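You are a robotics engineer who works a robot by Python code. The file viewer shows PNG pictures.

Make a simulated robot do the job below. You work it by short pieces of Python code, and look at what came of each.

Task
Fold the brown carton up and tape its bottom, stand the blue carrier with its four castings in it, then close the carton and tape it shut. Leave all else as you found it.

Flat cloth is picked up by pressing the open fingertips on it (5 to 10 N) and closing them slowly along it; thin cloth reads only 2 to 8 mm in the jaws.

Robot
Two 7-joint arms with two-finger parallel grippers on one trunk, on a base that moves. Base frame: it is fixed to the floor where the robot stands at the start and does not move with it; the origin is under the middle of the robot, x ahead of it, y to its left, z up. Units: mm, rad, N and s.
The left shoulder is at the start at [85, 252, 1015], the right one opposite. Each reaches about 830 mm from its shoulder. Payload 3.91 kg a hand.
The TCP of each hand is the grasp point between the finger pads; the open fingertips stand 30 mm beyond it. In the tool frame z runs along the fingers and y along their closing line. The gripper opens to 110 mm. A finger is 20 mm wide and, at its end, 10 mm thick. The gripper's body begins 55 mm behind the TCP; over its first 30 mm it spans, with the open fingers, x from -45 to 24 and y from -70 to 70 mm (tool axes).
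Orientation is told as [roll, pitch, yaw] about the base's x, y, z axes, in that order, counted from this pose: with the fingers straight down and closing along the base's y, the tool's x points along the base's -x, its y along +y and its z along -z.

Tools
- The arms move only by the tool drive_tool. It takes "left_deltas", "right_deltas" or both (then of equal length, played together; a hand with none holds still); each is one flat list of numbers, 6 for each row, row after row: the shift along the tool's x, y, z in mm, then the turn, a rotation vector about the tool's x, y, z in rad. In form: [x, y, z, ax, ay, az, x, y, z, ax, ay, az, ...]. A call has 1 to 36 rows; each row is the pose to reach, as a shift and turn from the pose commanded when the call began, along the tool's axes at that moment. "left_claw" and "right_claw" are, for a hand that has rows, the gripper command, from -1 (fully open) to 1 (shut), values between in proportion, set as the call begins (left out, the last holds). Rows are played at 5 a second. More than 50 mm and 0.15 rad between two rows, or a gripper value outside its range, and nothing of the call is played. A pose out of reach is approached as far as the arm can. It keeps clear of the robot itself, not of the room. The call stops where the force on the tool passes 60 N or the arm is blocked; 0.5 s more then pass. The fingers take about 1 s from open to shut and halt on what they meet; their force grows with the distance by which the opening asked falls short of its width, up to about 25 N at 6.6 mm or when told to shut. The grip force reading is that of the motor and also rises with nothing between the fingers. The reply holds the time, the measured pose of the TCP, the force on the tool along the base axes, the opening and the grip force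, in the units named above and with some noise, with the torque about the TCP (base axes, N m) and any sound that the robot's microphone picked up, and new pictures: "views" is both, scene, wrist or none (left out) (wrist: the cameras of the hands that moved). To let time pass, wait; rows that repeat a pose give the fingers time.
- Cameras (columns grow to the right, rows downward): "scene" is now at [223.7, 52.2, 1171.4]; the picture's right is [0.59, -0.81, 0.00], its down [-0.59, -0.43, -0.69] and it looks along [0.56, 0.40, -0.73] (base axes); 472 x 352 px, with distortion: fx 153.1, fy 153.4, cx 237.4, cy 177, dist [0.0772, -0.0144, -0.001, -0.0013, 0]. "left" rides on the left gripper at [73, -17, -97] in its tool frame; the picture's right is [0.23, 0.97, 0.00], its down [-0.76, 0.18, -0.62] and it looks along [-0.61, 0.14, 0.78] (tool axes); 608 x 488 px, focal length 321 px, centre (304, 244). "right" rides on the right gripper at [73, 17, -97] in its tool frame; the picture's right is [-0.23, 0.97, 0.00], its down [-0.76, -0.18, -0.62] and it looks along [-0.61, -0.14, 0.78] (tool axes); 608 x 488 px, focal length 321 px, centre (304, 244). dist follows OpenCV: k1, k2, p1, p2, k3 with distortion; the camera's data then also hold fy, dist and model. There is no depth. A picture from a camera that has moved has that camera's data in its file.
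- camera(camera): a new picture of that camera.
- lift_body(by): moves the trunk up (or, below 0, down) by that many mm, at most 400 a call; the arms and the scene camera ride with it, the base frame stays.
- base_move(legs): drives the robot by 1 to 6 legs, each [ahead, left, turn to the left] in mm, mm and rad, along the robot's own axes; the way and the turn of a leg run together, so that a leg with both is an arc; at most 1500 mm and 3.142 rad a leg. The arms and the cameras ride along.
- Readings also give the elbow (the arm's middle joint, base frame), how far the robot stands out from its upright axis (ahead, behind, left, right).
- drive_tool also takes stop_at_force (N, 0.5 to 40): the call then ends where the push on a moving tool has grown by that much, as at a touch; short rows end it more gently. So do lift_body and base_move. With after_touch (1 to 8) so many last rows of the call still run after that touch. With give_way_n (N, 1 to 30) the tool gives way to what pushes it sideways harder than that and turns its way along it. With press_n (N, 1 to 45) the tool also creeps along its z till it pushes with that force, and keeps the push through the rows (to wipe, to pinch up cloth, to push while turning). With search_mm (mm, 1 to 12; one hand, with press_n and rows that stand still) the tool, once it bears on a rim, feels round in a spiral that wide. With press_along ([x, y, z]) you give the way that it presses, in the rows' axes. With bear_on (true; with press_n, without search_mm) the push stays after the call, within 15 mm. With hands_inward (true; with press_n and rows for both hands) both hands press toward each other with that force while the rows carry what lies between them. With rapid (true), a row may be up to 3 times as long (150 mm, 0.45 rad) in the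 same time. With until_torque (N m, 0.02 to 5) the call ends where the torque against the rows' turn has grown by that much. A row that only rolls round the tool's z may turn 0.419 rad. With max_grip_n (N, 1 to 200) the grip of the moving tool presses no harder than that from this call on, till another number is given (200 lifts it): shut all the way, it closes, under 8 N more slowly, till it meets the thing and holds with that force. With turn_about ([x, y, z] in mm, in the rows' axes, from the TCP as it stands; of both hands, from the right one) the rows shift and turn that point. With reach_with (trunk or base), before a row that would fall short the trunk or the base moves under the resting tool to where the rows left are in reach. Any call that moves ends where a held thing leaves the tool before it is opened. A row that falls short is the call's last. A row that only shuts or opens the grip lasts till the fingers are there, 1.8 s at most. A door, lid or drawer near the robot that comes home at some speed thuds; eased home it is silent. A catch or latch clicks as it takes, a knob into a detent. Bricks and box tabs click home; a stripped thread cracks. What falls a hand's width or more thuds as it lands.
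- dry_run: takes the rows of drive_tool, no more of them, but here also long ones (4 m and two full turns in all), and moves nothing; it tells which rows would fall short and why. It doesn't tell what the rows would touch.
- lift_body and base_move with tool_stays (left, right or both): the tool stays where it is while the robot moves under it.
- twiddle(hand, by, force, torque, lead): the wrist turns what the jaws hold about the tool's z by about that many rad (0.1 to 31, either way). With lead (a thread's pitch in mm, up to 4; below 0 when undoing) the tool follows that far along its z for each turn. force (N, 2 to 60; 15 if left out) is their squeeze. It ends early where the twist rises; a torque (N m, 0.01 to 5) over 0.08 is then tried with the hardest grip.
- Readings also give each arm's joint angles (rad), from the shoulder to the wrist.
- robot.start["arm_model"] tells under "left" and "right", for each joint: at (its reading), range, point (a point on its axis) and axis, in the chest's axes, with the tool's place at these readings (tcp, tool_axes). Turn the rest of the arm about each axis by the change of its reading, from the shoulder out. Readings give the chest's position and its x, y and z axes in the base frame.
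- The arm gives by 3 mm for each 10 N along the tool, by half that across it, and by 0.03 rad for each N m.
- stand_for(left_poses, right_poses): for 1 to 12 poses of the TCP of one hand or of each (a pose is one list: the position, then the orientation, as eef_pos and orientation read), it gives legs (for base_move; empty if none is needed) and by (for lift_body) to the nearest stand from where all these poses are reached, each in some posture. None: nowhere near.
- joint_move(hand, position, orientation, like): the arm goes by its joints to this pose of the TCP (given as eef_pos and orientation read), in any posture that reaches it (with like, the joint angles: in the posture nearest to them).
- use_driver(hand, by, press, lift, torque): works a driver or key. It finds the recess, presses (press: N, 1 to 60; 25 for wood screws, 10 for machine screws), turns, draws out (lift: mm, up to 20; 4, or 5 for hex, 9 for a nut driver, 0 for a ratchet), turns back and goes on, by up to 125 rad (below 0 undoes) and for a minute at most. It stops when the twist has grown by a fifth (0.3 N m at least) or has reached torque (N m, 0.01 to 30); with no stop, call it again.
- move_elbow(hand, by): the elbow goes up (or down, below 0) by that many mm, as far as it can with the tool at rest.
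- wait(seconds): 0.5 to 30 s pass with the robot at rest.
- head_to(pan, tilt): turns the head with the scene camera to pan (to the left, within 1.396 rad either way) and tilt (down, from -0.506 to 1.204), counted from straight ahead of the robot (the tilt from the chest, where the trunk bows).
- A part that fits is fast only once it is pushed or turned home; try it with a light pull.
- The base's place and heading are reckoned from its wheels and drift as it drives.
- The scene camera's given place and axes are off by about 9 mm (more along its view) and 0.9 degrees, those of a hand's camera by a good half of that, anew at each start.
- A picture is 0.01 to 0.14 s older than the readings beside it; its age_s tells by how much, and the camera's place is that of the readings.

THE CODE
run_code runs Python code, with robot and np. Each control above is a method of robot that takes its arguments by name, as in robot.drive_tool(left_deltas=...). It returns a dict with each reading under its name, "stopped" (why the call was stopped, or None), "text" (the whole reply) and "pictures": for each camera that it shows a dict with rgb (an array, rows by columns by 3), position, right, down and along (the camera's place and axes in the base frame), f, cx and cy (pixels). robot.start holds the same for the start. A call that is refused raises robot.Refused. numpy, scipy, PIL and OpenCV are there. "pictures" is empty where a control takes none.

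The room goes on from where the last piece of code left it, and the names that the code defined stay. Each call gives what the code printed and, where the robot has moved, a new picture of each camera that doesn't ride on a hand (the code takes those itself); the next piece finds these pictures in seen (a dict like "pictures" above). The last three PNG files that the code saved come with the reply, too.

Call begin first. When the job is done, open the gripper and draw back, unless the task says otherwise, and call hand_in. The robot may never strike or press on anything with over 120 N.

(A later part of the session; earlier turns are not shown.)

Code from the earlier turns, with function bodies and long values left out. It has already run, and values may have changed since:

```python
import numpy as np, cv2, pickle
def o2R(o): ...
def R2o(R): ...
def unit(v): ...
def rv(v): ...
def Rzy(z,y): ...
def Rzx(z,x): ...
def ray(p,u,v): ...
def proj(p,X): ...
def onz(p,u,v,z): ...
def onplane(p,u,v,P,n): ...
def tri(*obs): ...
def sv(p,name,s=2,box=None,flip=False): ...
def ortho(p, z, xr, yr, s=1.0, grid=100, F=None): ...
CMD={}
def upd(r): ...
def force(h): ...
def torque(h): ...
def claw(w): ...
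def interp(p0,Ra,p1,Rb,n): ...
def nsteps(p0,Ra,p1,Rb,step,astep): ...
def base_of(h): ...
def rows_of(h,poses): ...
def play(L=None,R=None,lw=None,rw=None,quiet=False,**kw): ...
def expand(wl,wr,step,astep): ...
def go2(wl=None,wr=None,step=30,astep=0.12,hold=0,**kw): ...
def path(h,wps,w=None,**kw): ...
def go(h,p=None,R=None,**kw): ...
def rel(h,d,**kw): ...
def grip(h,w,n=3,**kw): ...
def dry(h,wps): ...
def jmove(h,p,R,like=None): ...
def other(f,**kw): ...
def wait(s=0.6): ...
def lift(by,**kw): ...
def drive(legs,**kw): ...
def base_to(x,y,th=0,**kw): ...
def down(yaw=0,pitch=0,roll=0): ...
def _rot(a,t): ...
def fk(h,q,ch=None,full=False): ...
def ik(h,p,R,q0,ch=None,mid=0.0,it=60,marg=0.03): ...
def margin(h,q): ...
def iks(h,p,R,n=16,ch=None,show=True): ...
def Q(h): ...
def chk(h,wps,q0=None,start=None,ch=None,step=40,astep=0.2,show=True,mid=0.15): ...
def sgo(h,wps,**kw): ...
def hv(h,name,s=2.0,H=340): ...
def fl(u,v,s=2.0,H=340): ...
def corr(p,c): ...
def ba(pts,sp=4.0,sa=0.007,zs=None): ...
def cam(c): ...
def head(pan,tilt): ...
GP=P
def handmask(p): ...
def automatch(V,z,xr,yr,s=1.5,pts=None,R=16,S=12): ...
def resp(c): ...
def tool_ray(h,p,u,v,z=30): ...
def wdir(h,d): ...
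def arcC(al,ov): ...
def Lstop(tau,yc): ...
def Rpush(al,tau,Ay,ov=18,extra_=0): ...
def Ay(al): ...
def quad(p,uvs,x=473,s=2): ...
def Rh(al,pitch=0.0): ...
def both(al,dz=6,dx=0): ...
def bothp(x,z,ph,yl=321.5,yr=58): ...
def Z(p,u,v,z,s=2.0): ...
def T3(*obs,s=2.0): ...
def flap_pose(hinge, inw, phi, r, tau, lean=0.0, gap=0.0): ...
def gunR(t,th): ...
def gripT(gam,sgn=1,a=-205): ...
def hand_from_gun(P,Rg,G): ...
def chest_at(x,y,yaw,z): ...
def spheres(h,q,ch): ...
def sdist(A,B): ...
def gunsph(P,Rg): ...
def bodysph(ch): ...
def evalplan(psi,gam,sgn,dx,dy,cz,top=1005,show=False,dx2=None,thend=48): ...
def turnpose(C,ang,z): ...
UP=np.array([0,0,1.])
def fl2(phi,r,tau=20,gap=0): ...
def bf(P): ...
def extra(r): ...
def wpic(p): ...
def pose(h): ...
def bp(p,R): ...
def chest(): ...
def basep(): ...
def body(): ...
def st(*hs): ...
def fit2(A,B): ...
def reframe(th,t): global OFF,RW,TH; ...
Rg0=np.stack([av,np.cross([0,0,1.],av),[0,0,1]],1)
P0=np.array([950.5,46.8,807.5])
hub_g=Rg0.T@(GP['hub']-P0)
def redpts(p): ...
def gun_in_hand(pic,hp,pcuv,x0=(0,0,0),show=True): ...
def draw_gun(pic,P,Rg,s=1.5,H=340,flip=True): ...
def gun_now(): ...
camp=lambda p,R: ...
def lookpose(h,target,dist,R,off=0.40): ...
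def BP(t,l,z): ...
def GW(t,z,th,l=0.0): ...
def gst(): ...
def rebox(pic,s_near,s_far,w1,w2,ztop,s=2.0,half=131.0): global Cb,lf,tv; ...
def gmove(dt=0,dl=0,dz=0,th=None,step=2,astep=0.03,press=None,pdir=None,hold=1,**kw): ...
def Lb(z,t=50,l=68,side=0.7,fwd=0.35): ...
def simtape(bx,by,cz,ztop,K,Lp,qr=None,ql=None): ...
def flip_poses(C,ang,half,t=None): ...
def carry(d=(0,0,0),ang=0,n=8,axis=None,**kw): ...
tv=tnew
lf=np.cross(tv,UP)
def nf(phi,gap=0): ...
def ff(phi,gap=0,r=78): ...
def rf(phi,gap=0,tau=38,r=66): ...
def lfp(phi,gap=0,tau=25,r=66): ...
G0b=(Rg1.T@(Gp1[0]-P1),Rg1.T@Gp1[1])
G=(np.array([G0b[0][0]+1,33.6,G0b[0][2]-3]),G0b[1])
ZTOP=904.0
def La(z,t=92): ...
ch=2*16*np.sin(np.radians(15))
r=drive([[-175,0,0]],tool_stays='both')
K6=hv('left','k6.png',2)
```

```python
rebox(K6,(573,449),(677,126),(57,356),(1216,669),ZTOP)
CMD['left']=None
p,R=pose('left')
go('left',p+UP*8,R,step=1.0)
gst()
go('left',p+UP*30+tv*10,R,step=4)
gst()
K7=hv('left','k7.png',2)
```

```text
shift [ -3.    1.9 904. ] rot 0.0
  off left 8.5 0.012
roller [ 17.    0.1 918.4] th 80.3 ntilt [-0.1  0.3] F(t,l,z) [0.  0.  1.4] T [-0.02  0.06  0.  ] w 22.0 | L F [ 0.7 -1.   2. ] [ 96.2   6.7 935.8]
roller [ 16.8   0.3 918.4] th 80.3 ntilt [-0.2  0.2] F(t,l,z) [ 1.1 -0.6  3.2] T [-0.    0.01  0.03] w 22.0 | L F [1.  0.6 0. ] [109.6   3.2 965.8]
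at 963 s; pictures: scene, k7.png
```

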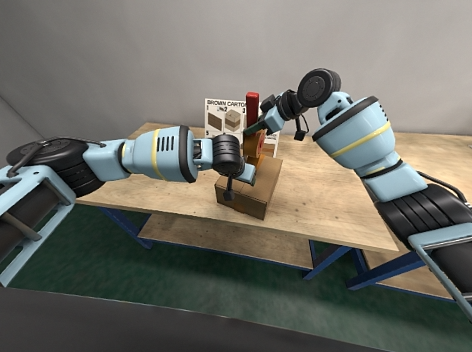

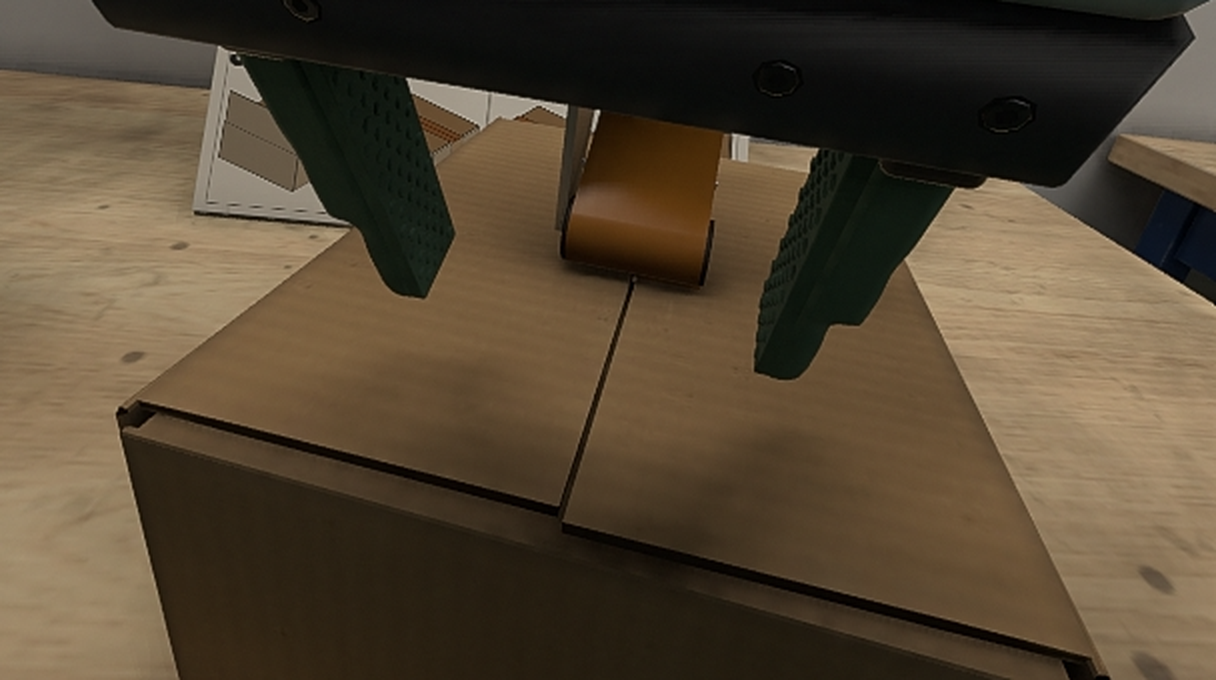

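```python
p,R=pose('left')
sgo('left',[(p+lf*90+UP*30,R),Lb(ZTOP+45,t=55,l=76,side=0.85)],w=0)
r=go('left',*Lb(ZTOP-6,t=55,l=76,side=0.85),step=3,stop_at_force=4)
print(r['stopped']); gst()
r=path('left',[(None,None)]*12,press_n=18,press_along=wdir('left',[0,0,-1]),bear_on=True)
gst(); st()
K8=hv('left','k8.png',2)
```

```text
off left 6.3 0.004
  >> stopped in row 17 (left hand): the force on the tool changed by as much as was asked; the commanded pose now lies on the row's line, as far along as the tool got 
stopped in row 17 (left hand): the force on the tool changed by as much as was asked; the commanded pose now lies on the row's line, as far along as the tool got
roller [ 17.5   0.4 918.5] th 80.4 ntilt [-0.2  0.2] F(t,l,z) [-0.  -0.1  1.6] T [-0.   -0.04  0.  ] w 22.0 | L F [-0.2 -0.3  1.1] [ 62.9  94.1 935.6]
roller [ 19.9  -0.  918.7] th 80.4 ntilt [-0.2  0.2] F(t,l,z) [-0.4 -0.8  0.1] T [-0.    0.01 -0.01] w 22.0 | L F [ 3.7 -0.1 18.1] [ 63.1  94.4 932.4]
L p [583.6 313.7 932.4] z [ 0.08 -0.68 -0.73] y [ 0.91 -0.25  0.34] F [-3.6  1.  18.1] T [-0.2   0.07 -0.08] w 0.1 g 17.8 q [ 1.63  0.56 -1.33  1.19  1.92 -1.07 -1.55] el [ 299.  591. 1094.]
R p [ 598.4  206.5 1117.8] z [ 0.31  0.71 -0.63] y [-0.95  0.26 -0.17] F [ 0.1 -0.8 -3.8] T [ 0.02  0.14 -0.01] w 22.0 g 24.4 q [ 1.62  0.2  -0.78  1.32  1.26 -1.28 -0.53] el [ 337. -109. 1092.]
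at 974 s; pictures: scene, k8.png
```

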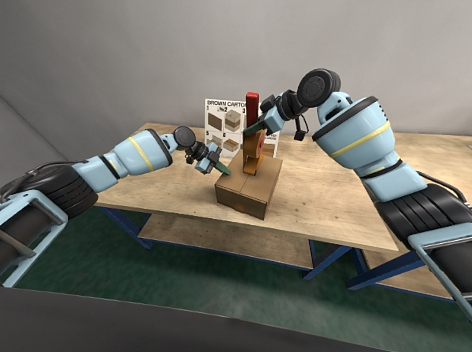

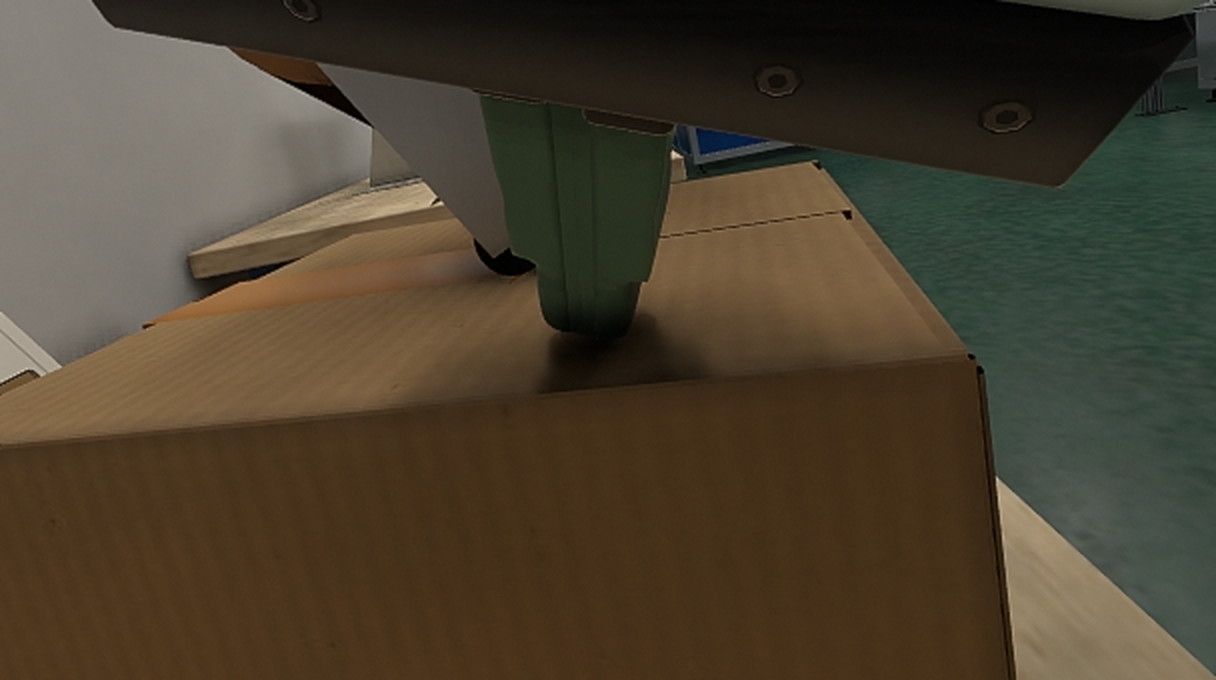

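```python
print(chk('right',[GW(70,918,62),GW(122,918,45),GW(126,918,39),GW(145,900,39),GW(145,851,39),GW(145,851,56),GW(172,851,65,l=-30)]))
import subprocess
print(subprocess.run("grep -n -A14 'def draw_gun' *.py | head -60; grep -n -A6 'def gunR' *.py | head; grep -n -A20 'def simtape' *.py | head -40",shell=True,capture_output=True,text=True).stdout)
```

```text
chk r [ 490.  237. 1107.] err 0.0 m 0.6 [ 1.55  0.34 -0.99  1.92  0.9  -1.2  -0.17] el [ 320. -150. 1070.]
  chk r [ 389.  265. 1080.] err 0.0 m 0.25 [ 1.53  0.31 -1.25  2.26  0.42 -1.36  0.08] el [ 318. -135. 1056.]
  chk r [ 369.  271. 1068.] err 0.0 m 0.2 [ 1.52  0.28 -1.35  2.31  0.25 -1.41  0.1 ] el [ 317. -126. 1049.]
  chk r [ 351.  276. 1050.] err 0.0 m 0.18 [ 1.48  0.26 -1.41  2.33  0.17 -1.44  0.13] el [ 313. -119. 1036.]
  chk r [ 351.  276. 1001.] err 0.0 m 0.2 [ 1.39  0.29 -1.49  2.29  0.03 -1.35  0.14] el [ 294. -130. 1007.]
  chk r [ 399.  263. 1032.] err 0.0 m 0.26 [ 1.48  0.36 -1.28  2.19  0.5  -1.21  0.15] el [ 307. -154. 1042.]
  chk r [ 393.  233. 1043.] err 0.0 m 0.28 [ 1.49  0.46 -1.21  2.24  0.72 -1.18  0.17] el [ 300. -185. 1053.]
9.72213213246271e-05
lib8.py:2:def gunR(t,th):
lib8.py-3-    t=unit(t); up=np.array([0,0,1.]); th=np.radians(th)
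lib8.py-4-    hd=t*np.cos(th)+up*np.sin(th); a=-hd; b=-t*np.sin(th)+up*np.cos(th)
lib8.py-5-    return np.stack([a,b,np.cross(a,b)],1)
lib8.py-6-def gripT(gam,sgn=1,a=-205):
lib8.py-7-    g=np.radians(gam); return np.array([a,31,4.]),Rzy([np.sin(g),0,-np.cos(g)],[0,sgn,0])
lib8.py-8-def hand_from_gun(P,Rg,G): return P+Rg@G[0],Rg@G[1]
at 974 s; pictures: none, as the robot has not moved
```

```python
r=gmove(press=7,pdir=-UP,hold=4)
P,_=gun_now()
r=gmove(dt=70-bf(P)[0],th=62,press=7,pdir=-UP,step=2,hold=1)
if not r['stopped']:
    P,_=gun_now()
    r=gmove(dt=122-bf(P)[0],dl=-bf(P)[1],th=45,press=6,pdir=-UP,step=2,hold=1)
K9=hv('left','k9.png',2)
```

```text
roller [ 19.4  -0.3 918.8] th 80.4 ntilt [-0.2  0.1] F(t,l,z) [ 0.7 -0.   5.8] T [0.03 0.02 0.02] w 22.0 | L F [ 2.4  1.2 18.7] [ 63.2  94.4 932.4]
  >> None heard: rip, rip
roller [ 63.1  -0.2 918.2] th 60.5 ntilt [ 0.1 -0.2] F(t,l,z) [ 0.5 -0.2  9.1] T [-0.01 -0.71 -0.02] w 22.0 | L F [ 2.   1.3 17.3] [ 63.1  94.4 932.4]
  >> None heard: rip, rip, rip
roller [124.7  -0.6 917.2] th 45.7 ntilt [-0. -0.] F(t,l,z) [-0.8  0.4  5.8] T [-0.14 -0.76  0.04] w 22.0 | L F [ 1.9  1.6 17.8] [ 63.1  94.4 932.4]
at 987 s; pictures: scene, k9.png
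```

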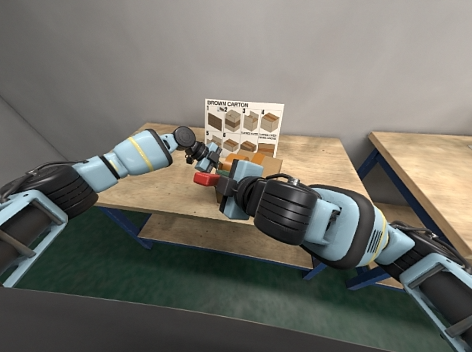

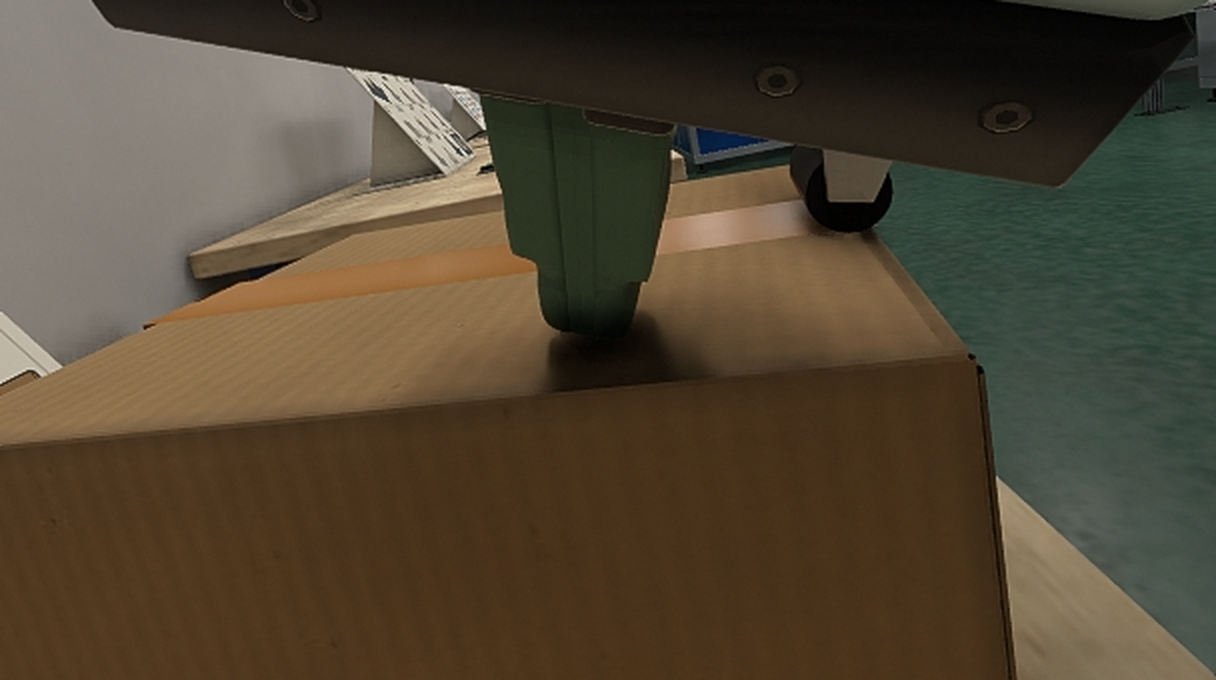

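```python
r=gmove(dt=1.5,th=39,press=5,pdir=-UP,step=1.2,hold=2)
for a in (15,45,75):
    am=np.radians(a)
    r=gmove(dt=ch*np.cos(am),dz=-ch*np.sin(am),press=4,pdir=-tv*np.sin(am)-UP*np.cos(am),step=1.2,hold=2)
    if r['stopped']: break
K10=hv('left','k10.png',2)
```

```text
roller [128.3   0.8 916.8] th 39.6 ntilt [0.1 0.2] F(t,l,z) [0.9 0.2 2.1] T [-0.02 -0.2  -0.03] w 22.0 | L F [ 1.7  0.4 17.9] [ 63.1  94.4 932.4]
roller [139.8  -0.5 910.6] th 40.5 ntilt [0.2 0.3] F(t,l,z) [2.5 0.5 1.6] T [ 0.01  0.14 -0.03] w 22.0 | L F [ 0.8  1.  17.7] [ 63.1  94.4 932.4]
roller [144.8  -2.3 904.6] th 40.4 ntilt [0.2 0.4] F(t,l,z) [ 2.1 -0.5  1.8] T [ 0.04  0.14 -0.08] w 22.0 | L F [ 3.2  1.  18.6] [ 63.1  94.4 932.4]
  >> None heard: rip
roller [146.4  -0.6 897.7] th 40.8 ntilt [0.  0.3] F(t,l,z) [ 3.3 -0.8 -1. ] T [ 0.02  0.43 -0.02] w 22.0 | L F [ 1.7  0.3 17.1] [ 63.   94.4 932.4]
at 995 s; pictures: scene, k10.png
```

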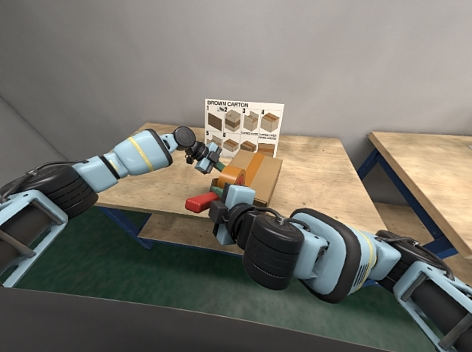

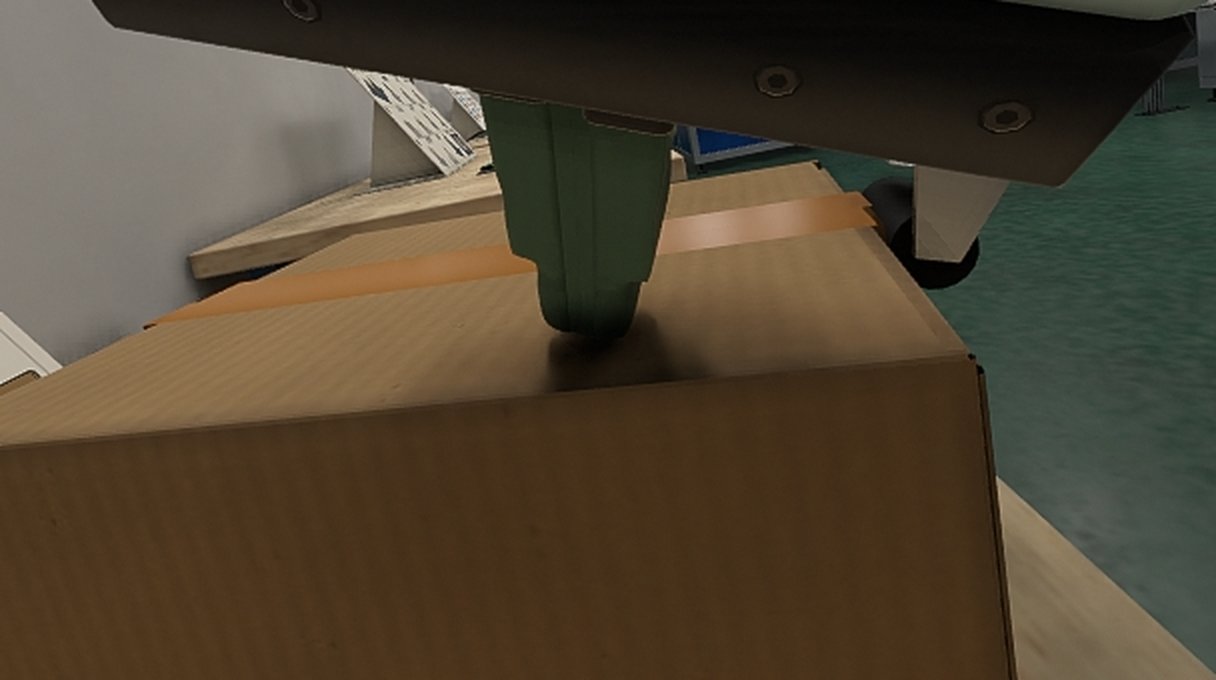

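```python
P,_=gun_now()
r=gmove(dz=849-P[2],press=4.2,pdir=-tv,step=1.6,hold=2)
```

```text
>> None heard: rip, rip
roller [144.6  -0.3 846.7] th 41.3 ntilt [0.1 0.2] F(t,l,z) [ 5.1  0.2 -0.2] T [ 0.04  0.66 -0.02] w 22.3 | L F [ 2.2  1.  17. ] [ 63.   94.4 932.4]
at 1002 s; pictures: scene
```

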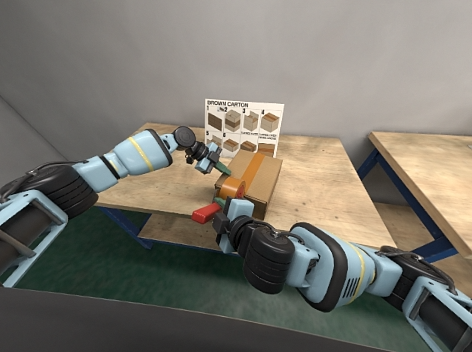

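```python
for th in (46,51,56):
    r=gmove(th=th,press=4.2,pdir=-tv,astep=0.02,hold=3)
    if 'snap' in r['text'] or r['stopped']: break
```

```text
roller [143.7  -0.4 848.6] th 45.4 ntilt [-0.1 -0.1] F(t,l,z) [ 2.2  0.  -0.6] T [0.01 0.37 0.03] w 22.3 | L F [ 2.3  1.1 18.3] [ 62.9  94.4 932.4]
  >> None heard: snap
roller [146.4  -0.2 847.9] th 51.1 ntilt [0.1 0. ] F(t,l,z) [3.  0.4 1. ] T [ 0.02  0.45 -0.06] w 21.9 | L F [ 1.6  0.6 17.3] [ 62.9  94.4 932.4]
at 1006 s; pictures: scene
```

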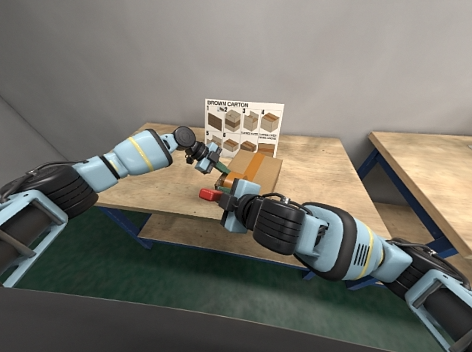

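```python
r=gmove(dt=12,step=1.5)
r=gmove(dt=15,dl=-30,th=65,step=4,astep=0.05)
print(chk('right',[GW(165,ZTOP+20,80,l=-130),GW(150,ZTOP+60,85,l=-200)]))
```

```text
roller [151.3   1.3 851.1] th 49.9 ntilt [-0.1 -0.2] F(t,l,z) [-0.7  0.5  0.2] T [0.01 0.03 0.01] w 21.9 | L F [ 3.   1.  18.2] [ 62.9  94.4 932.4]
roller [164.7 -31.7 851.4] th 64.8 ntilt [-0.3  0.2] F(t,l,z) [ 0.3 -0.7 -1. ] T [0. 0. 0.] w 21.9 | L F [ 3.3  0.5 17.9] [ 62.9  94.4 932.4]
  chk r [ 422.  121. 1123.] err 0.0 m 0.28 [ 1.49  0.69 -0.79  2.17  1.37 -1.27 -0.08] el [ 269. -257. 1078.]
  chk r [ 434.   45. 1162.] err 0.0 m 0.37 [ 1.55  0.87 -0.72  2.06  1.69 -1.29 -0.23] el [ 238. -304. 1112.]
8.216704118730433e-05
at 1010 s; pictures: scene
```

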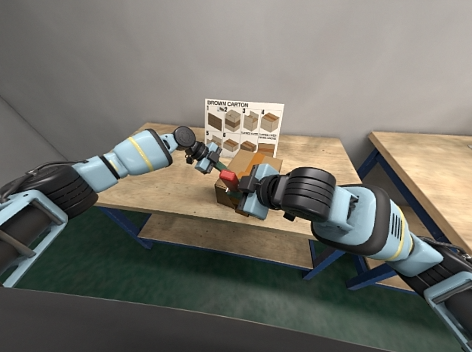

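```python
print(hub_g)
sgo('right',[GW(180,880,65,l=-60),GW(175,ZTOP+30,75,l=-130),GW(150,ZTOP+60,85,l=-200)])
gst()
CMD['left']=None
p,R=pose('left')
go('left',p+UP*10,R,step=1.5)
go('left',p+UP*70+lf*20,R,step=8)
gst()
K11=hv('left','k11.png',2)
S=cam('scene'); sv(Z(S,250,185,3,3) if False else S['rgb'],'s.png') if False else None
import cv2
from PIL import Image
Image.fromarray(cv2.resize(S['rgb'][120:250,180:320],None,fx=6,fy=6,interpolation=cv2.INTER_CUBIC)).save('s.png')
```

```text
[-105.103   60.307   28.996]
roller [ 147.9 -200.5  964.5] th 85.0 ntilt [-0.2  0.3] F(t,l,z) [-0.7 -0.4 -0.4] T [0.02 0.04 0.04] w 21.9 | L F [ 3.5  1.4 18.9] [ 62.9  94.3 932.4]
  off left 8.1 0.011
roller [ 147.7 -200.9  964.6] th 85.0 ntilt [-0.2  0.3] F(t,l,z) [ 0.7 -0.8  0.3] T [-0.01 -0.01  0.01] w 21.9 | L F [-0.4 -0.3 -0.3] [  61.2  114.5 1002.7]
at 1017 s; pictures: scene, k11.png, s.png
```

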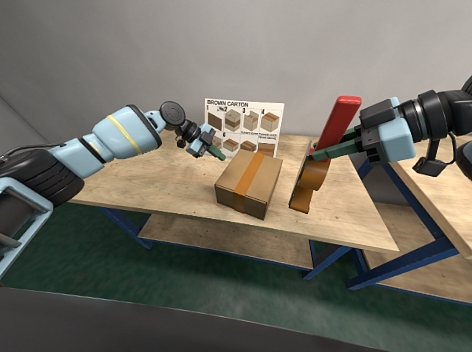

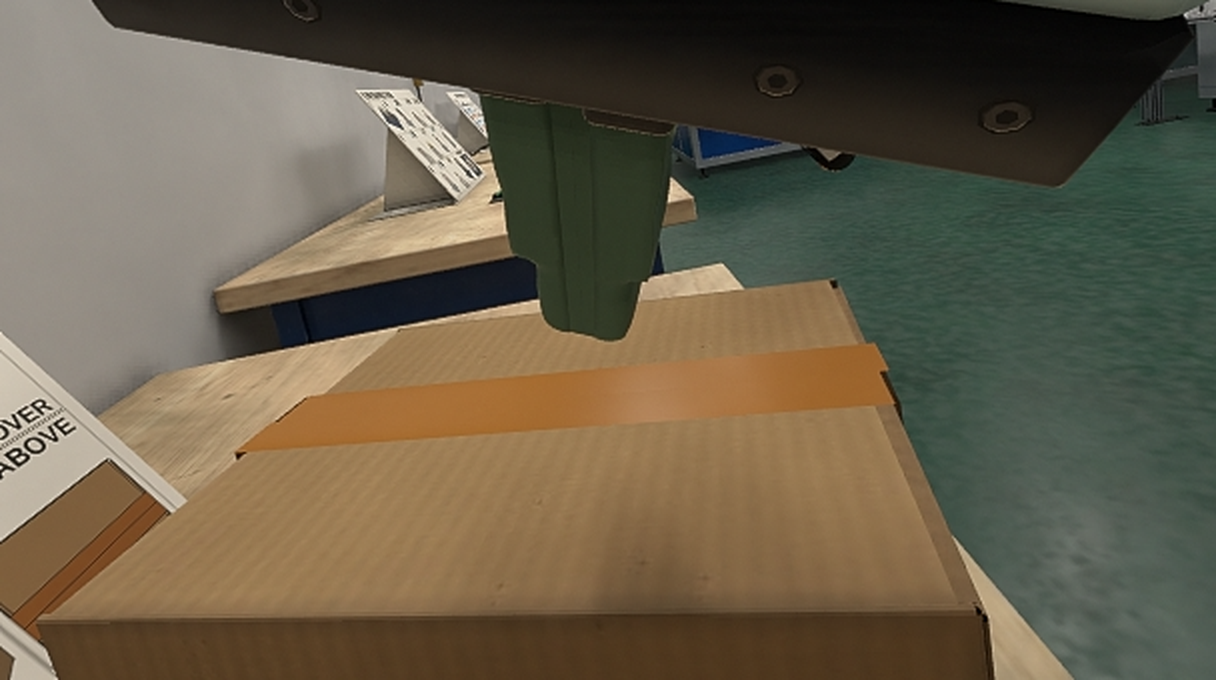

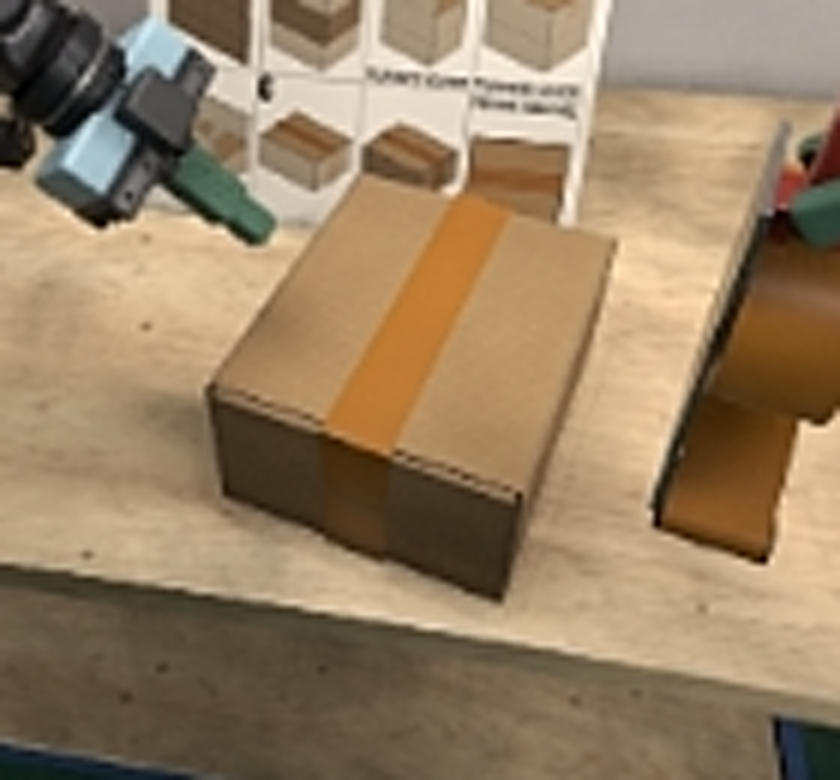

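```python
print(subprocess.run("grep -n -A14 'def lookpose' *.py | head -40; grep -n -A14 'def chk' *.py | head -40; grep -n -A12 'def jmove' *.py | head -30;grep -n -A12 'def base_to' *.py | head -30; grep -n -A12 'def sgo' *.py | head -30",shell=True,capture_output=True,text=True).stdout)
st(); print(basep(),chest())
```

```text
lib5.py:2:def chk(h,wps,q0=None,start=None,ch=None,step=40,astep=0.2,show=True,mid=0.15):
lib5.py-3-    q=Q(h) if q0 is None else np.array(q0,float); cur=start or (base_of(h) if q0 is None else fk(h,q,ch)); worst=0; out=[]
lib5.py-4-    for p,R in wps:
lib5.py-5-        t=(cur[0] if p is None else np.array(p,float),cur[1] if R is None else R); w=0; mm=9; 
lib5.py-6-        for pp,RR in interp(*cur,*t,nsteps(*cur,*t,step,astep)):
lib5.py-7-            q,e=ik(h,pp,RR,q,ch,mid=mid,it=22); w=max(w,e); mm=min(mm,margin(h,q))
lib5.py-8-        cur=t; worst=max(worst,w); out.append(q)
lib5.py-9-        if show: print('  chk',h[0],t[0].round(0),'err',round(w,1),'m',round(mm,2),q.round(2),'el',fk(h,q,ch,True)[2][3].round(0))
lib5.py-10-    return worst
lib5.py-11-def sgo(h,wps,**kw):
lib5.py-12-    w=chk(h,wps,show=False)
lib5.py-13-    if w>3: chk(h,wps); raise RuntimeError('not reachable')
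lib5.py-14-    return path(h,wps,**kw)
lib5.py-15-def hv(h,name,s=2.0,H=340):
lib5.py-16-    p=cam(h); sv(p,name,s,box=(0,0,608,H),flip=True); return p
lib3.py:82:def jmove(h,p,R,like=None):
lib3.py-83-    P,o=bp(p,R); a=dict(hand=h,position=P,orientation=o)
lib3.py-84-    if like is not None: a['like']=[float(x) for x in like]
lib3.py-85-    r=upd(robot.joint_move(**a)); CMD[h]=None
lib3.py-86-    if r['stopped'] or extra(r).strip(): print('  >>',r['stopped'],extra(r))
lib3.py-87-    return r
lib3.py-88-def other(f,**kw):
lib3.py-89-    r=upd(f(**kw))
lib3.py-90-    if f not in (robot.wait,robot.head_to): CMD.clear()
lib3.py-91-    if r['stopped'] or extra(r).strip(): print('  >>',r['stopped'],extra(r))
lib3.py-92-    return r
lib3.py-93-def head(pan,tilt): other(robot.head_to,pan=pan,tilt=tilt); return PICS['scene']
lib3.py-94-def wait(s=0.6): return other(robot.wait,seconds=s)
lib3.py:99:def base_to(x,y,th=0,**kw):
lib3.py-100-    b=basep(); d=rv([0,0,-b[2]])@np.array([x-b[0],y-b[1],0]); legs=[]
lib3.py-101-    if np.hypot(d[0],d[1])>2: legs.append([float(d[0]),float(d[1]),0.])
lib3.py-102-    if abs(th-b[2])>0.01: legs.append([0.,0.,float(th-b[2])])
lib3.py-103-    return drive(legs,**kw) if legs else None
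lib3.py-104-def body(): print('base',basep().round(3),'chest',(RW.T@np.array(ST['chest position'])).round(0),'ax',np.round(ST['chest axes'][0],2),'travel',ST['trunk travel left (down, up)'],'out',ST['stands out'],'t',ST['clock'])
lib3.py-105-def down(yaw=0,pitch=0,roll=0): return rv([0,0,yaw])@rv([0,pitch,0])@rv([roll,0,0])@R0
lib5.py:11:def sgo(h,wps,**kw):
lib5.py-12-    w=chk(h,wps,show=False)
lib5.py-13-    if w>3: chk(h,wps); raise RuntimeError('not reachable')
lib5.py-14-    return path(h,wps,**kw)
lib5.py-15-def hv(h,name,s=2.0,H=340):
lib5.py-16-    p=cam(h); sv(p,name,s,box=(0,0,608,H),flip=True); return p
lib5.py-17-def fl(u,v,s=2.0,H=340): return 608-u/s,H-v/s

L p [ 591.   332.6 1002.7] z [ 0.08 -0.68 -0.73] y [ 0.91 -0.25  0.34] F [ 0.3 -0.4 -0.3] T [ 0.03 -0.03  0.  ] w 0.1 g 17.2 q [ 1.74  0.59 -1.3   1.21  1.96 -1.18 -1.49] el [ 300.  601. 1126.]
R p [ 436.    44.2 1163. ] z [ 0.26  0.72 -0.64] y [-0.96  0.27 -0.09] F [-0.9 -0.5 -3.6] T [0.02 0.1  0.01] w 21.9 g 25.2 q [ 1.43  0.74 -0.51  2.05  1.61 -1.47 -0.22] el [ 257. -277. 1072.]
[-36.507 188.549   0.006] (array([  -0.363,  188.397, 1187.2  ]), array([[ 0.926, -0.006,  0.379],
       [ 0.005,  1.   ,  0.002],
       [-0.379,  0.   ,  0.926]]))
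at 1017 s; pictures: none, as the robot has not moved
```

```python
Rl=Rzy(-UP*np.cos(0.45)-tv*np.sin(0.45),lf)
pl,_=lookpose('left',BP(131,0,850),200,Rl,off=0.55)
print(pl,bf(pl))
p,R=pose('left')
sgo('left',[(BP(120,90,1040),Rl),(pl,Rl)],w=110)
K12=hv('left','k12.png',2,H=488)
```

```text
[433.966 252.77  901.798] [190.3  -5.3 901.8]
at 1021 s; pictures: scene, k12.png
```

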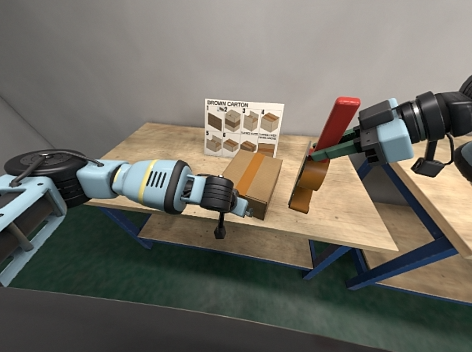

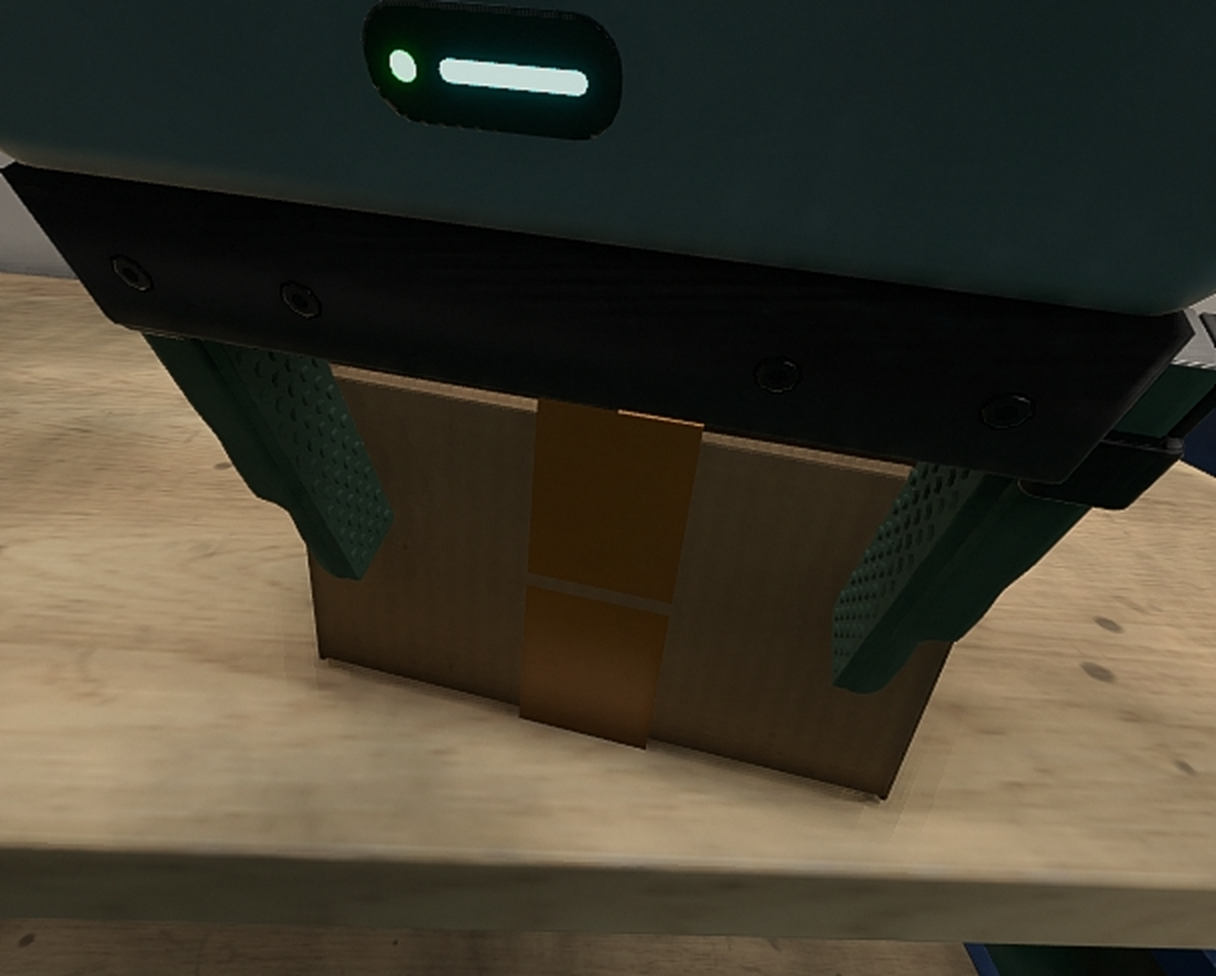

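```python
sgo('left',[(BP(200,20,1040),Rl),(np.array([430,420,1240.]),down(0,0.1))])
ph,Rn=pose('right')
print('G',G,'\nG0b',G0b,'\nRg0',Rg0,'\nP0',P0)
Ph0,Rh0=hand_from_gun(P0,Rg0,G0b); print(Ph0,Rh0)
Ph1,Rh1=hand_from_gun(P0,Rg0,G); print(Ph1,Rh1)
print(Rn)
st()
```

```text
off left 5.2 0.009
G (array([-196.184,   33.6  ,    5.4  ]), array([[ 0.768,  0.001,  0.64 ],
       [ 0.003, -1.   , -0.001],
       [ 0.64 ,  0.002, -0.768]])) 
G0b (array([-197.184,   32.863,    8.4  ]), array([[ 0.768,  0.001,  0.64 ],
       [ 0.003, -1.   , -0.001],
       [ 0.64 ,  0.002, -0.768]])) 
Rg0 [[-0.148 -0.989  0.   ]
 [ 0.989 -0.148  0.   ]
 [ 0.     0.     1.   ]] 
P0 [950.5  46.8 807.5]
[ 947.196 -153.077  815.9  ] [[-0.116  0.989 -0.094]
 [ 0.759  0.149  0.633]
 [ 0.64   0.002 -0.768]]
[ 946.319 -152.197  812.9  ] [[-0.116  0.989 -0.094]
 [ 0.759  0.149  0.633]
 [ 0.64   0.002 -0.768]]
[[-0.107 -0.96   0.257]
 [-0.638  0.265  0.723]
 [-0.762 -0.086 -0.641]]
L p [ 427.   420.6 1244.2] z [-0.11  0.   -0.99] y [-0.  1.  0.] F [ 0.6 -0.2  0.3] T [ 0.01 -0.03 -0.02] w 109.5 g 0.0 q [ 2.56  0.69 -1.68  1.54  2.13 -1.92  0.92] el [ 245.  630. 1336.]
R p [ 436.    44.2 1162.8] z [ 0.26  0.72 -0.64] y [-0.96  0.26 -0.09] F [-0.7 -0.5 -4.2] T [0.01 0.14 0.01] w 21.9 g 25.1 q [ 1.43  0.74 -0.52  2.05  1.61 -1.47 -0.22] el [ 256. -275. 1073.]
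at 1025 s; pictures: scene
```

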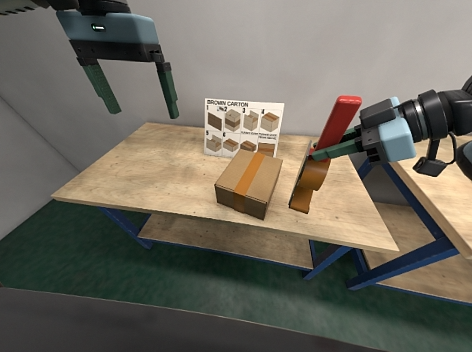

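```python
ph,Rn=pose('right')
sgo('right',[(ph+np.array([0,-30,30.]),Rn)])
r=drive([[0,-300,0],[150,0,0]])
body(); st()
ph,Rn=pose('right')
pm=np.array([690,-230,1160.])
print(chk('right',[(pm,Rn),(pm,Rn@rv([0,0,1.4])),(pm,Rh0)]))
```

```text
base [ 118.024 -105.918    0.002] chest [ 149. -103. 1187.] travel [-439.0, 76.0] t 1030.8
L p [ 577.7  127.7 1242.8] z [-0.11  0.   -0.99] y [0. 1. 0.] F [ 0.1 -0.3 -0.6] T [ 0.02 -0.02  0.  ] w 109.5 g 0.0 q [ 2.56  0.69 -1.68  1.54  2.12 -1.92  0.92] el [ 398.  341. 1331.]
R p [ 585.4 -278.8 1192.1] z [ 0.26  0.72 -0.64] y [-0.96  0.27 -0.09] F [-0.3 -0.5 -2.8] T [ 0.    0.1  -0.02] w 21.9 g 25.0 q [ 1.48  0.78 -0.46  2.    1.7  -1.53 -0.26] el [ 398. -578. 1089.]
  chk r [ 690. -230. 1160.] err 0.0 m 0.54 [ 1.62  0.62 -0.73  1.63  1.6  -1.38 -0.46] el [ 444. -530. 1108.]
  chk r [ 690. -230. 1160.] err 0.0 m 0.64 [ 1.72  0.68 -0.89  1.63  1.7  -1.27  0.94] el [ 438. -546. 1132.]
  chk r [ 690. -230. 1160.] err 0.0 m 0.46 [ 1.98  0.56 -1.19  1.25  2.04 -1.55  2.21] el [ 466. -507. 1196.]
5.5323540173473035e-05
at 1031 s; pictures: scene
```

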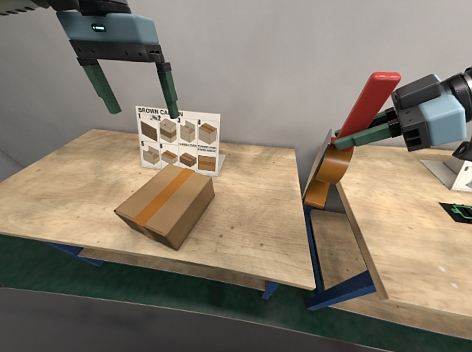

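```python
sgo('right',[(pm,Rn)])
sgo('right',[(pm,Rn@rv([0,0,1.4])),(pm,Rh0)],astep=0.07)
st()
N5=hv('right','n5.png',2)
```

```text
L p [ 578.3  128.  1242.9] z [-0.11  0.   -0.99] y [0. 1. 0.] F [0.4 0.1 0.7] T [ 0.01 -0.01 -0.01] w 109.5 g 0.1 q [ 2.56  0.69 -1.68  1.54  2.12 -1.92  0.92] el [ 396.  336. 1332.]
R p [ 690.1 -231.1 1159.7] z [-0.1   0.63 -0.77] y [ 0.99  0.15 -0.  ] F [ 0.7 -0.2 -4. ] T [-0.29 -0.16 -0.05] w 21.9 g 24.7 q [ 1.76  0.43 -0.74  1.25  1.72 -1.79  2.28] el [ 476. -474. 1139.]
at 1041 s; pictures: scene, n5.png
```

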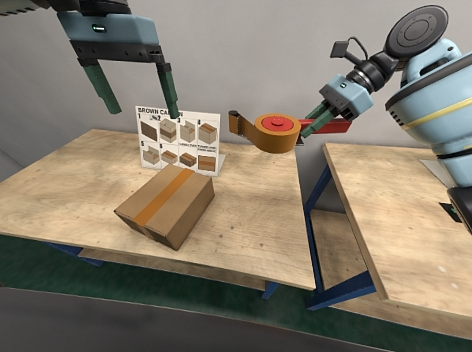

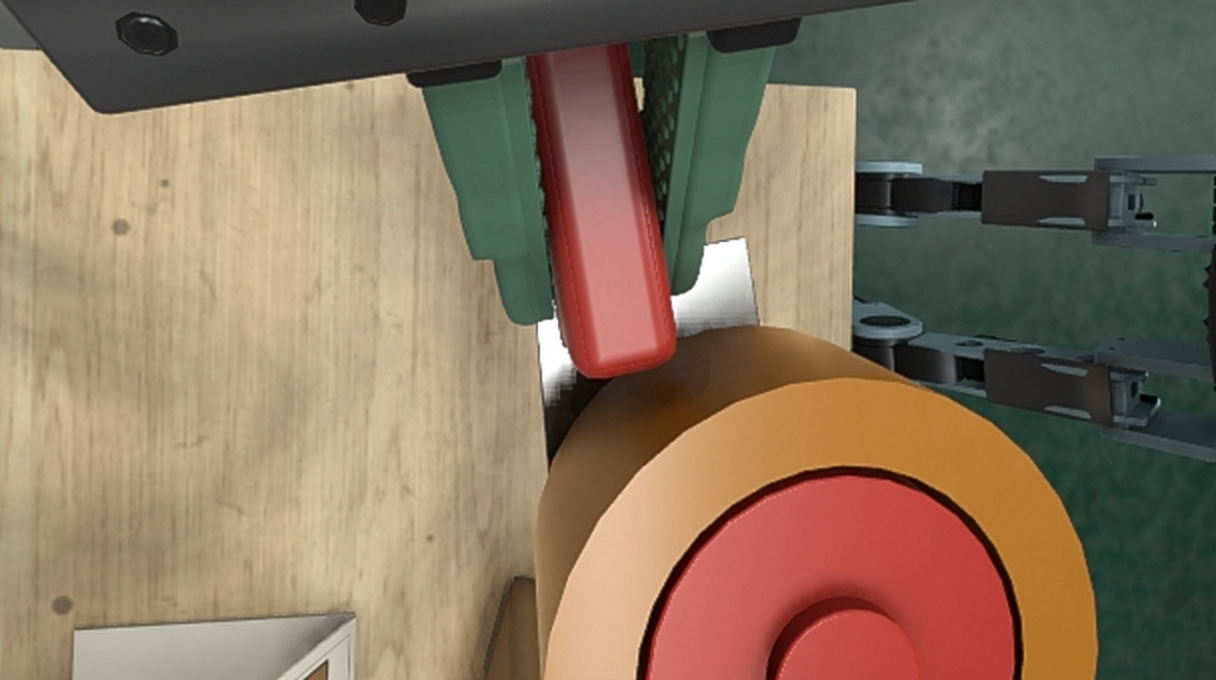

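```python
r=base_to(180,-150,0.55,tool_stays='right')
body(); st()
print(subprocess.run("grep -n -A8 'def lift' *.py | head -30; grep -n -A8 'def Z(' *.py | head -30; grep -n -A8 'def sv(' *.py | head -30; ls *.png | head -100",shell=True,capture_output=True,text=True).stdout)
print(GP)
```

```text
base [ 176.4   -145.6      0.536] chest [ 206. -129. 1188.] travel [-440.0, 74.0] t 1048.1
L p [ 456.5  287.3 1244.4] z [-0.09 -0.05 -0.99] y [-0.51  0.86  0.  ] F [-0.3  0.6  0.1] T [-0.01  0.01 -0.05] w 109.5 g 0.1 q [ 2.56  0.69 -1.68  1.54  2.12 -1.92  0.92] el [ 192.  376. 1333.]
R p [ 688.3 -235.8 1158.4] z [-0.08  0.63 -0.77] y [0.99 0.14 0.01] F [-0.  -0.2 -3.9] T [-0.29 -0.13  0.01] w 21.9 g 25.3 q [ 1.09  1.45 -0.23  2.08  2.08 -1.43  2.63] el [ 567. -589. 1164.]
lib3.py:95:def lift(by,**kw): return other(robot.lift_body,by=by,**kw)
lib3.py-96-def basep():
lib3.py-97-    x,y,t=ST['robot x, y, heading']; p=RW.T@np.array([x,y,0.]); return np.array([p[0],p[1],t-TH])
lib3.py-98-def drive(legs,**kw): return other(robot.base_move,legs=legs,**kw)
lib3.py-99-def base_to(x,y,th=0,**kw):
lib3.py-100-    b=basep(); d=rv([0,0,-b[2]])@np.array([x-b[0],y-b[1],0]); legs=[]
lib3.py-101-    if np.hypot(d[0],d[1])>2: legs.append([float(d[0]),float(d[1]),0.])
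lib3.py-102-    if abs(th-b[2])>0.01: legs.append([0.,0.,float(th-b[2])])
lib3.py-103-    return drive(legs,**kw) if legs else None
lib.py:40:def sv(p,name,s=2,box=None,flip=False):
lib.py-41-    im=Image.fromarray(p['rgb'] if isinstance(p,dict) else p)
lib.py-42-    if box: im=im.crop(box)
lib.py-43-    im=im.resize((int(im.width*s),int(im.height*s)),Image.LANCZOS)
lib.py-44-    if flip: im=im.rotate(180)
lib.py-45-    im.save(name)
a.png
b.png
c.png
h0.png
h1.png
h2.png
k10.png
k11.png
k12.png
k2.png
k3.png
k4.png
k5.png
k6.png
k7.png
k8.png
k9.png
left0.png
n3.png
n5.png
o.png
right0.png
s.png
s0.png

{'roller': array([950.488,  46.782, 832.607]), 'hub': array([906.42 , -66.074, 836.496]), 'bt': array([927.293,  31.524, 832.739]), 'bb': array([937.234,  24.532, 833.237]), 'pc': array([ 904.256, -141.995,  782.427]), 'k1': array([1024.134,   75.574,  778.885]), 'k3': array([1079.32 , -227.25 ,  778.861]), 'cc': array([ 804.957, -175.45 ,  792.203]), 'cf': array([1017.228,   95.265,  778.43 ])}
at 1048 s; pictures: scene
```

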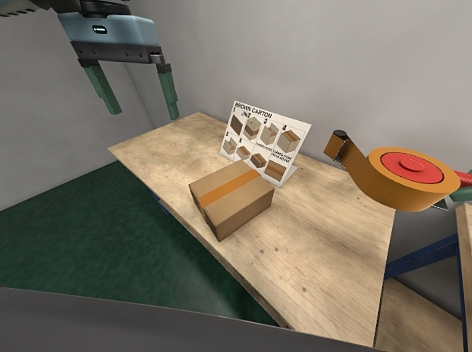

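```python
sgo('right',[(np.array([820,-215,1120.]),Rh0)])
r=lift(-85)
body(); st()
print(chk('right',[(np.array([930,-190,960.]),Rh0),(Ph1+[3,-15,0],Rh0)]))
```

```text
base [ 176.4   -145.6      0.536] chest [ 225. -117. 1100.] travel [-355.0, 159.0] t 1051.2
L p [ 457.5  287.4 1159.7] z [-0.1  -0.05 -0.99] y [-0.51  0.86  0.  ] F [ 0.   0.  -0.1] T [-0.01 -0.01 -0.02] w 109.5 g 0.1 q [ 2.6   0.72 -1.48  1.61  2.09 -2.01  1.03] el [ 210.  397. 1224.]
R p [ 818.3 -214.1 1035.7] z [-0.09  0.63 -0.77] y [0.99 0.15 0.01] F [-0.   0.4 -4.5] T [-0.3  -0.14  0.03] w 21.9 g 25.3 q [ 1.41  1.07 -0.29  1.66  1.78 -1.72  2.44] el [ 640. -496. 1004.]
  chk r [ 930. -190.  960.] err 0.0 m 0.35 [ 1.68  0.91 -0.7   1.08  1.72 -1.6   2.05] el [ 678. -434. 1022.]
  chk r [ 949. -167.  813.] err 0.0 m 0.48 [ 1.57  0.76 -0.81  0.79  1.73 -1.38  1.77] el [ 677. -391.  978.]
0.00015917538528152436
at 1051 s; pictures: scene
```

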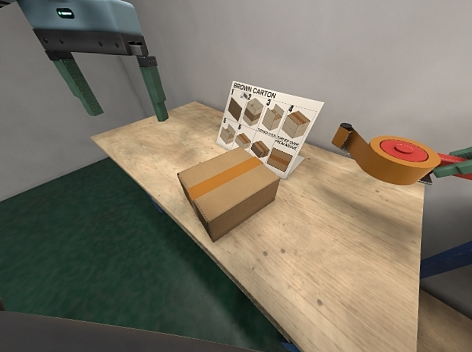

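```python
sgo('right',[(np.array([925,-195,960.]),Rh0)])
N6=cam('right')
im=cv2.resize(N6['rgb'],None,fx=2,fy=2,interpolation=cv2.INTER_CUBIC)
for k in ('k1','k3','cf'):
    uv=proj(N6,np.array([GP[k]]))[0]; print(k,uv)
    cv2.circle(im,tuple(int(x) for x in (uv+0.5)*2),8,(0,0,255),1)
Image.fromarray(im[:680][::-1,::-1]).save('n6.png')
S=head(-0.35,0.75)
sv(S,'s.png',2.5)
```

```text
k1 [437.252 -54.353]
k3 [510.58  277.107]
cf [428.78  -73.932]
at 1054 s; pictures: scene, n6.png, s.png
```

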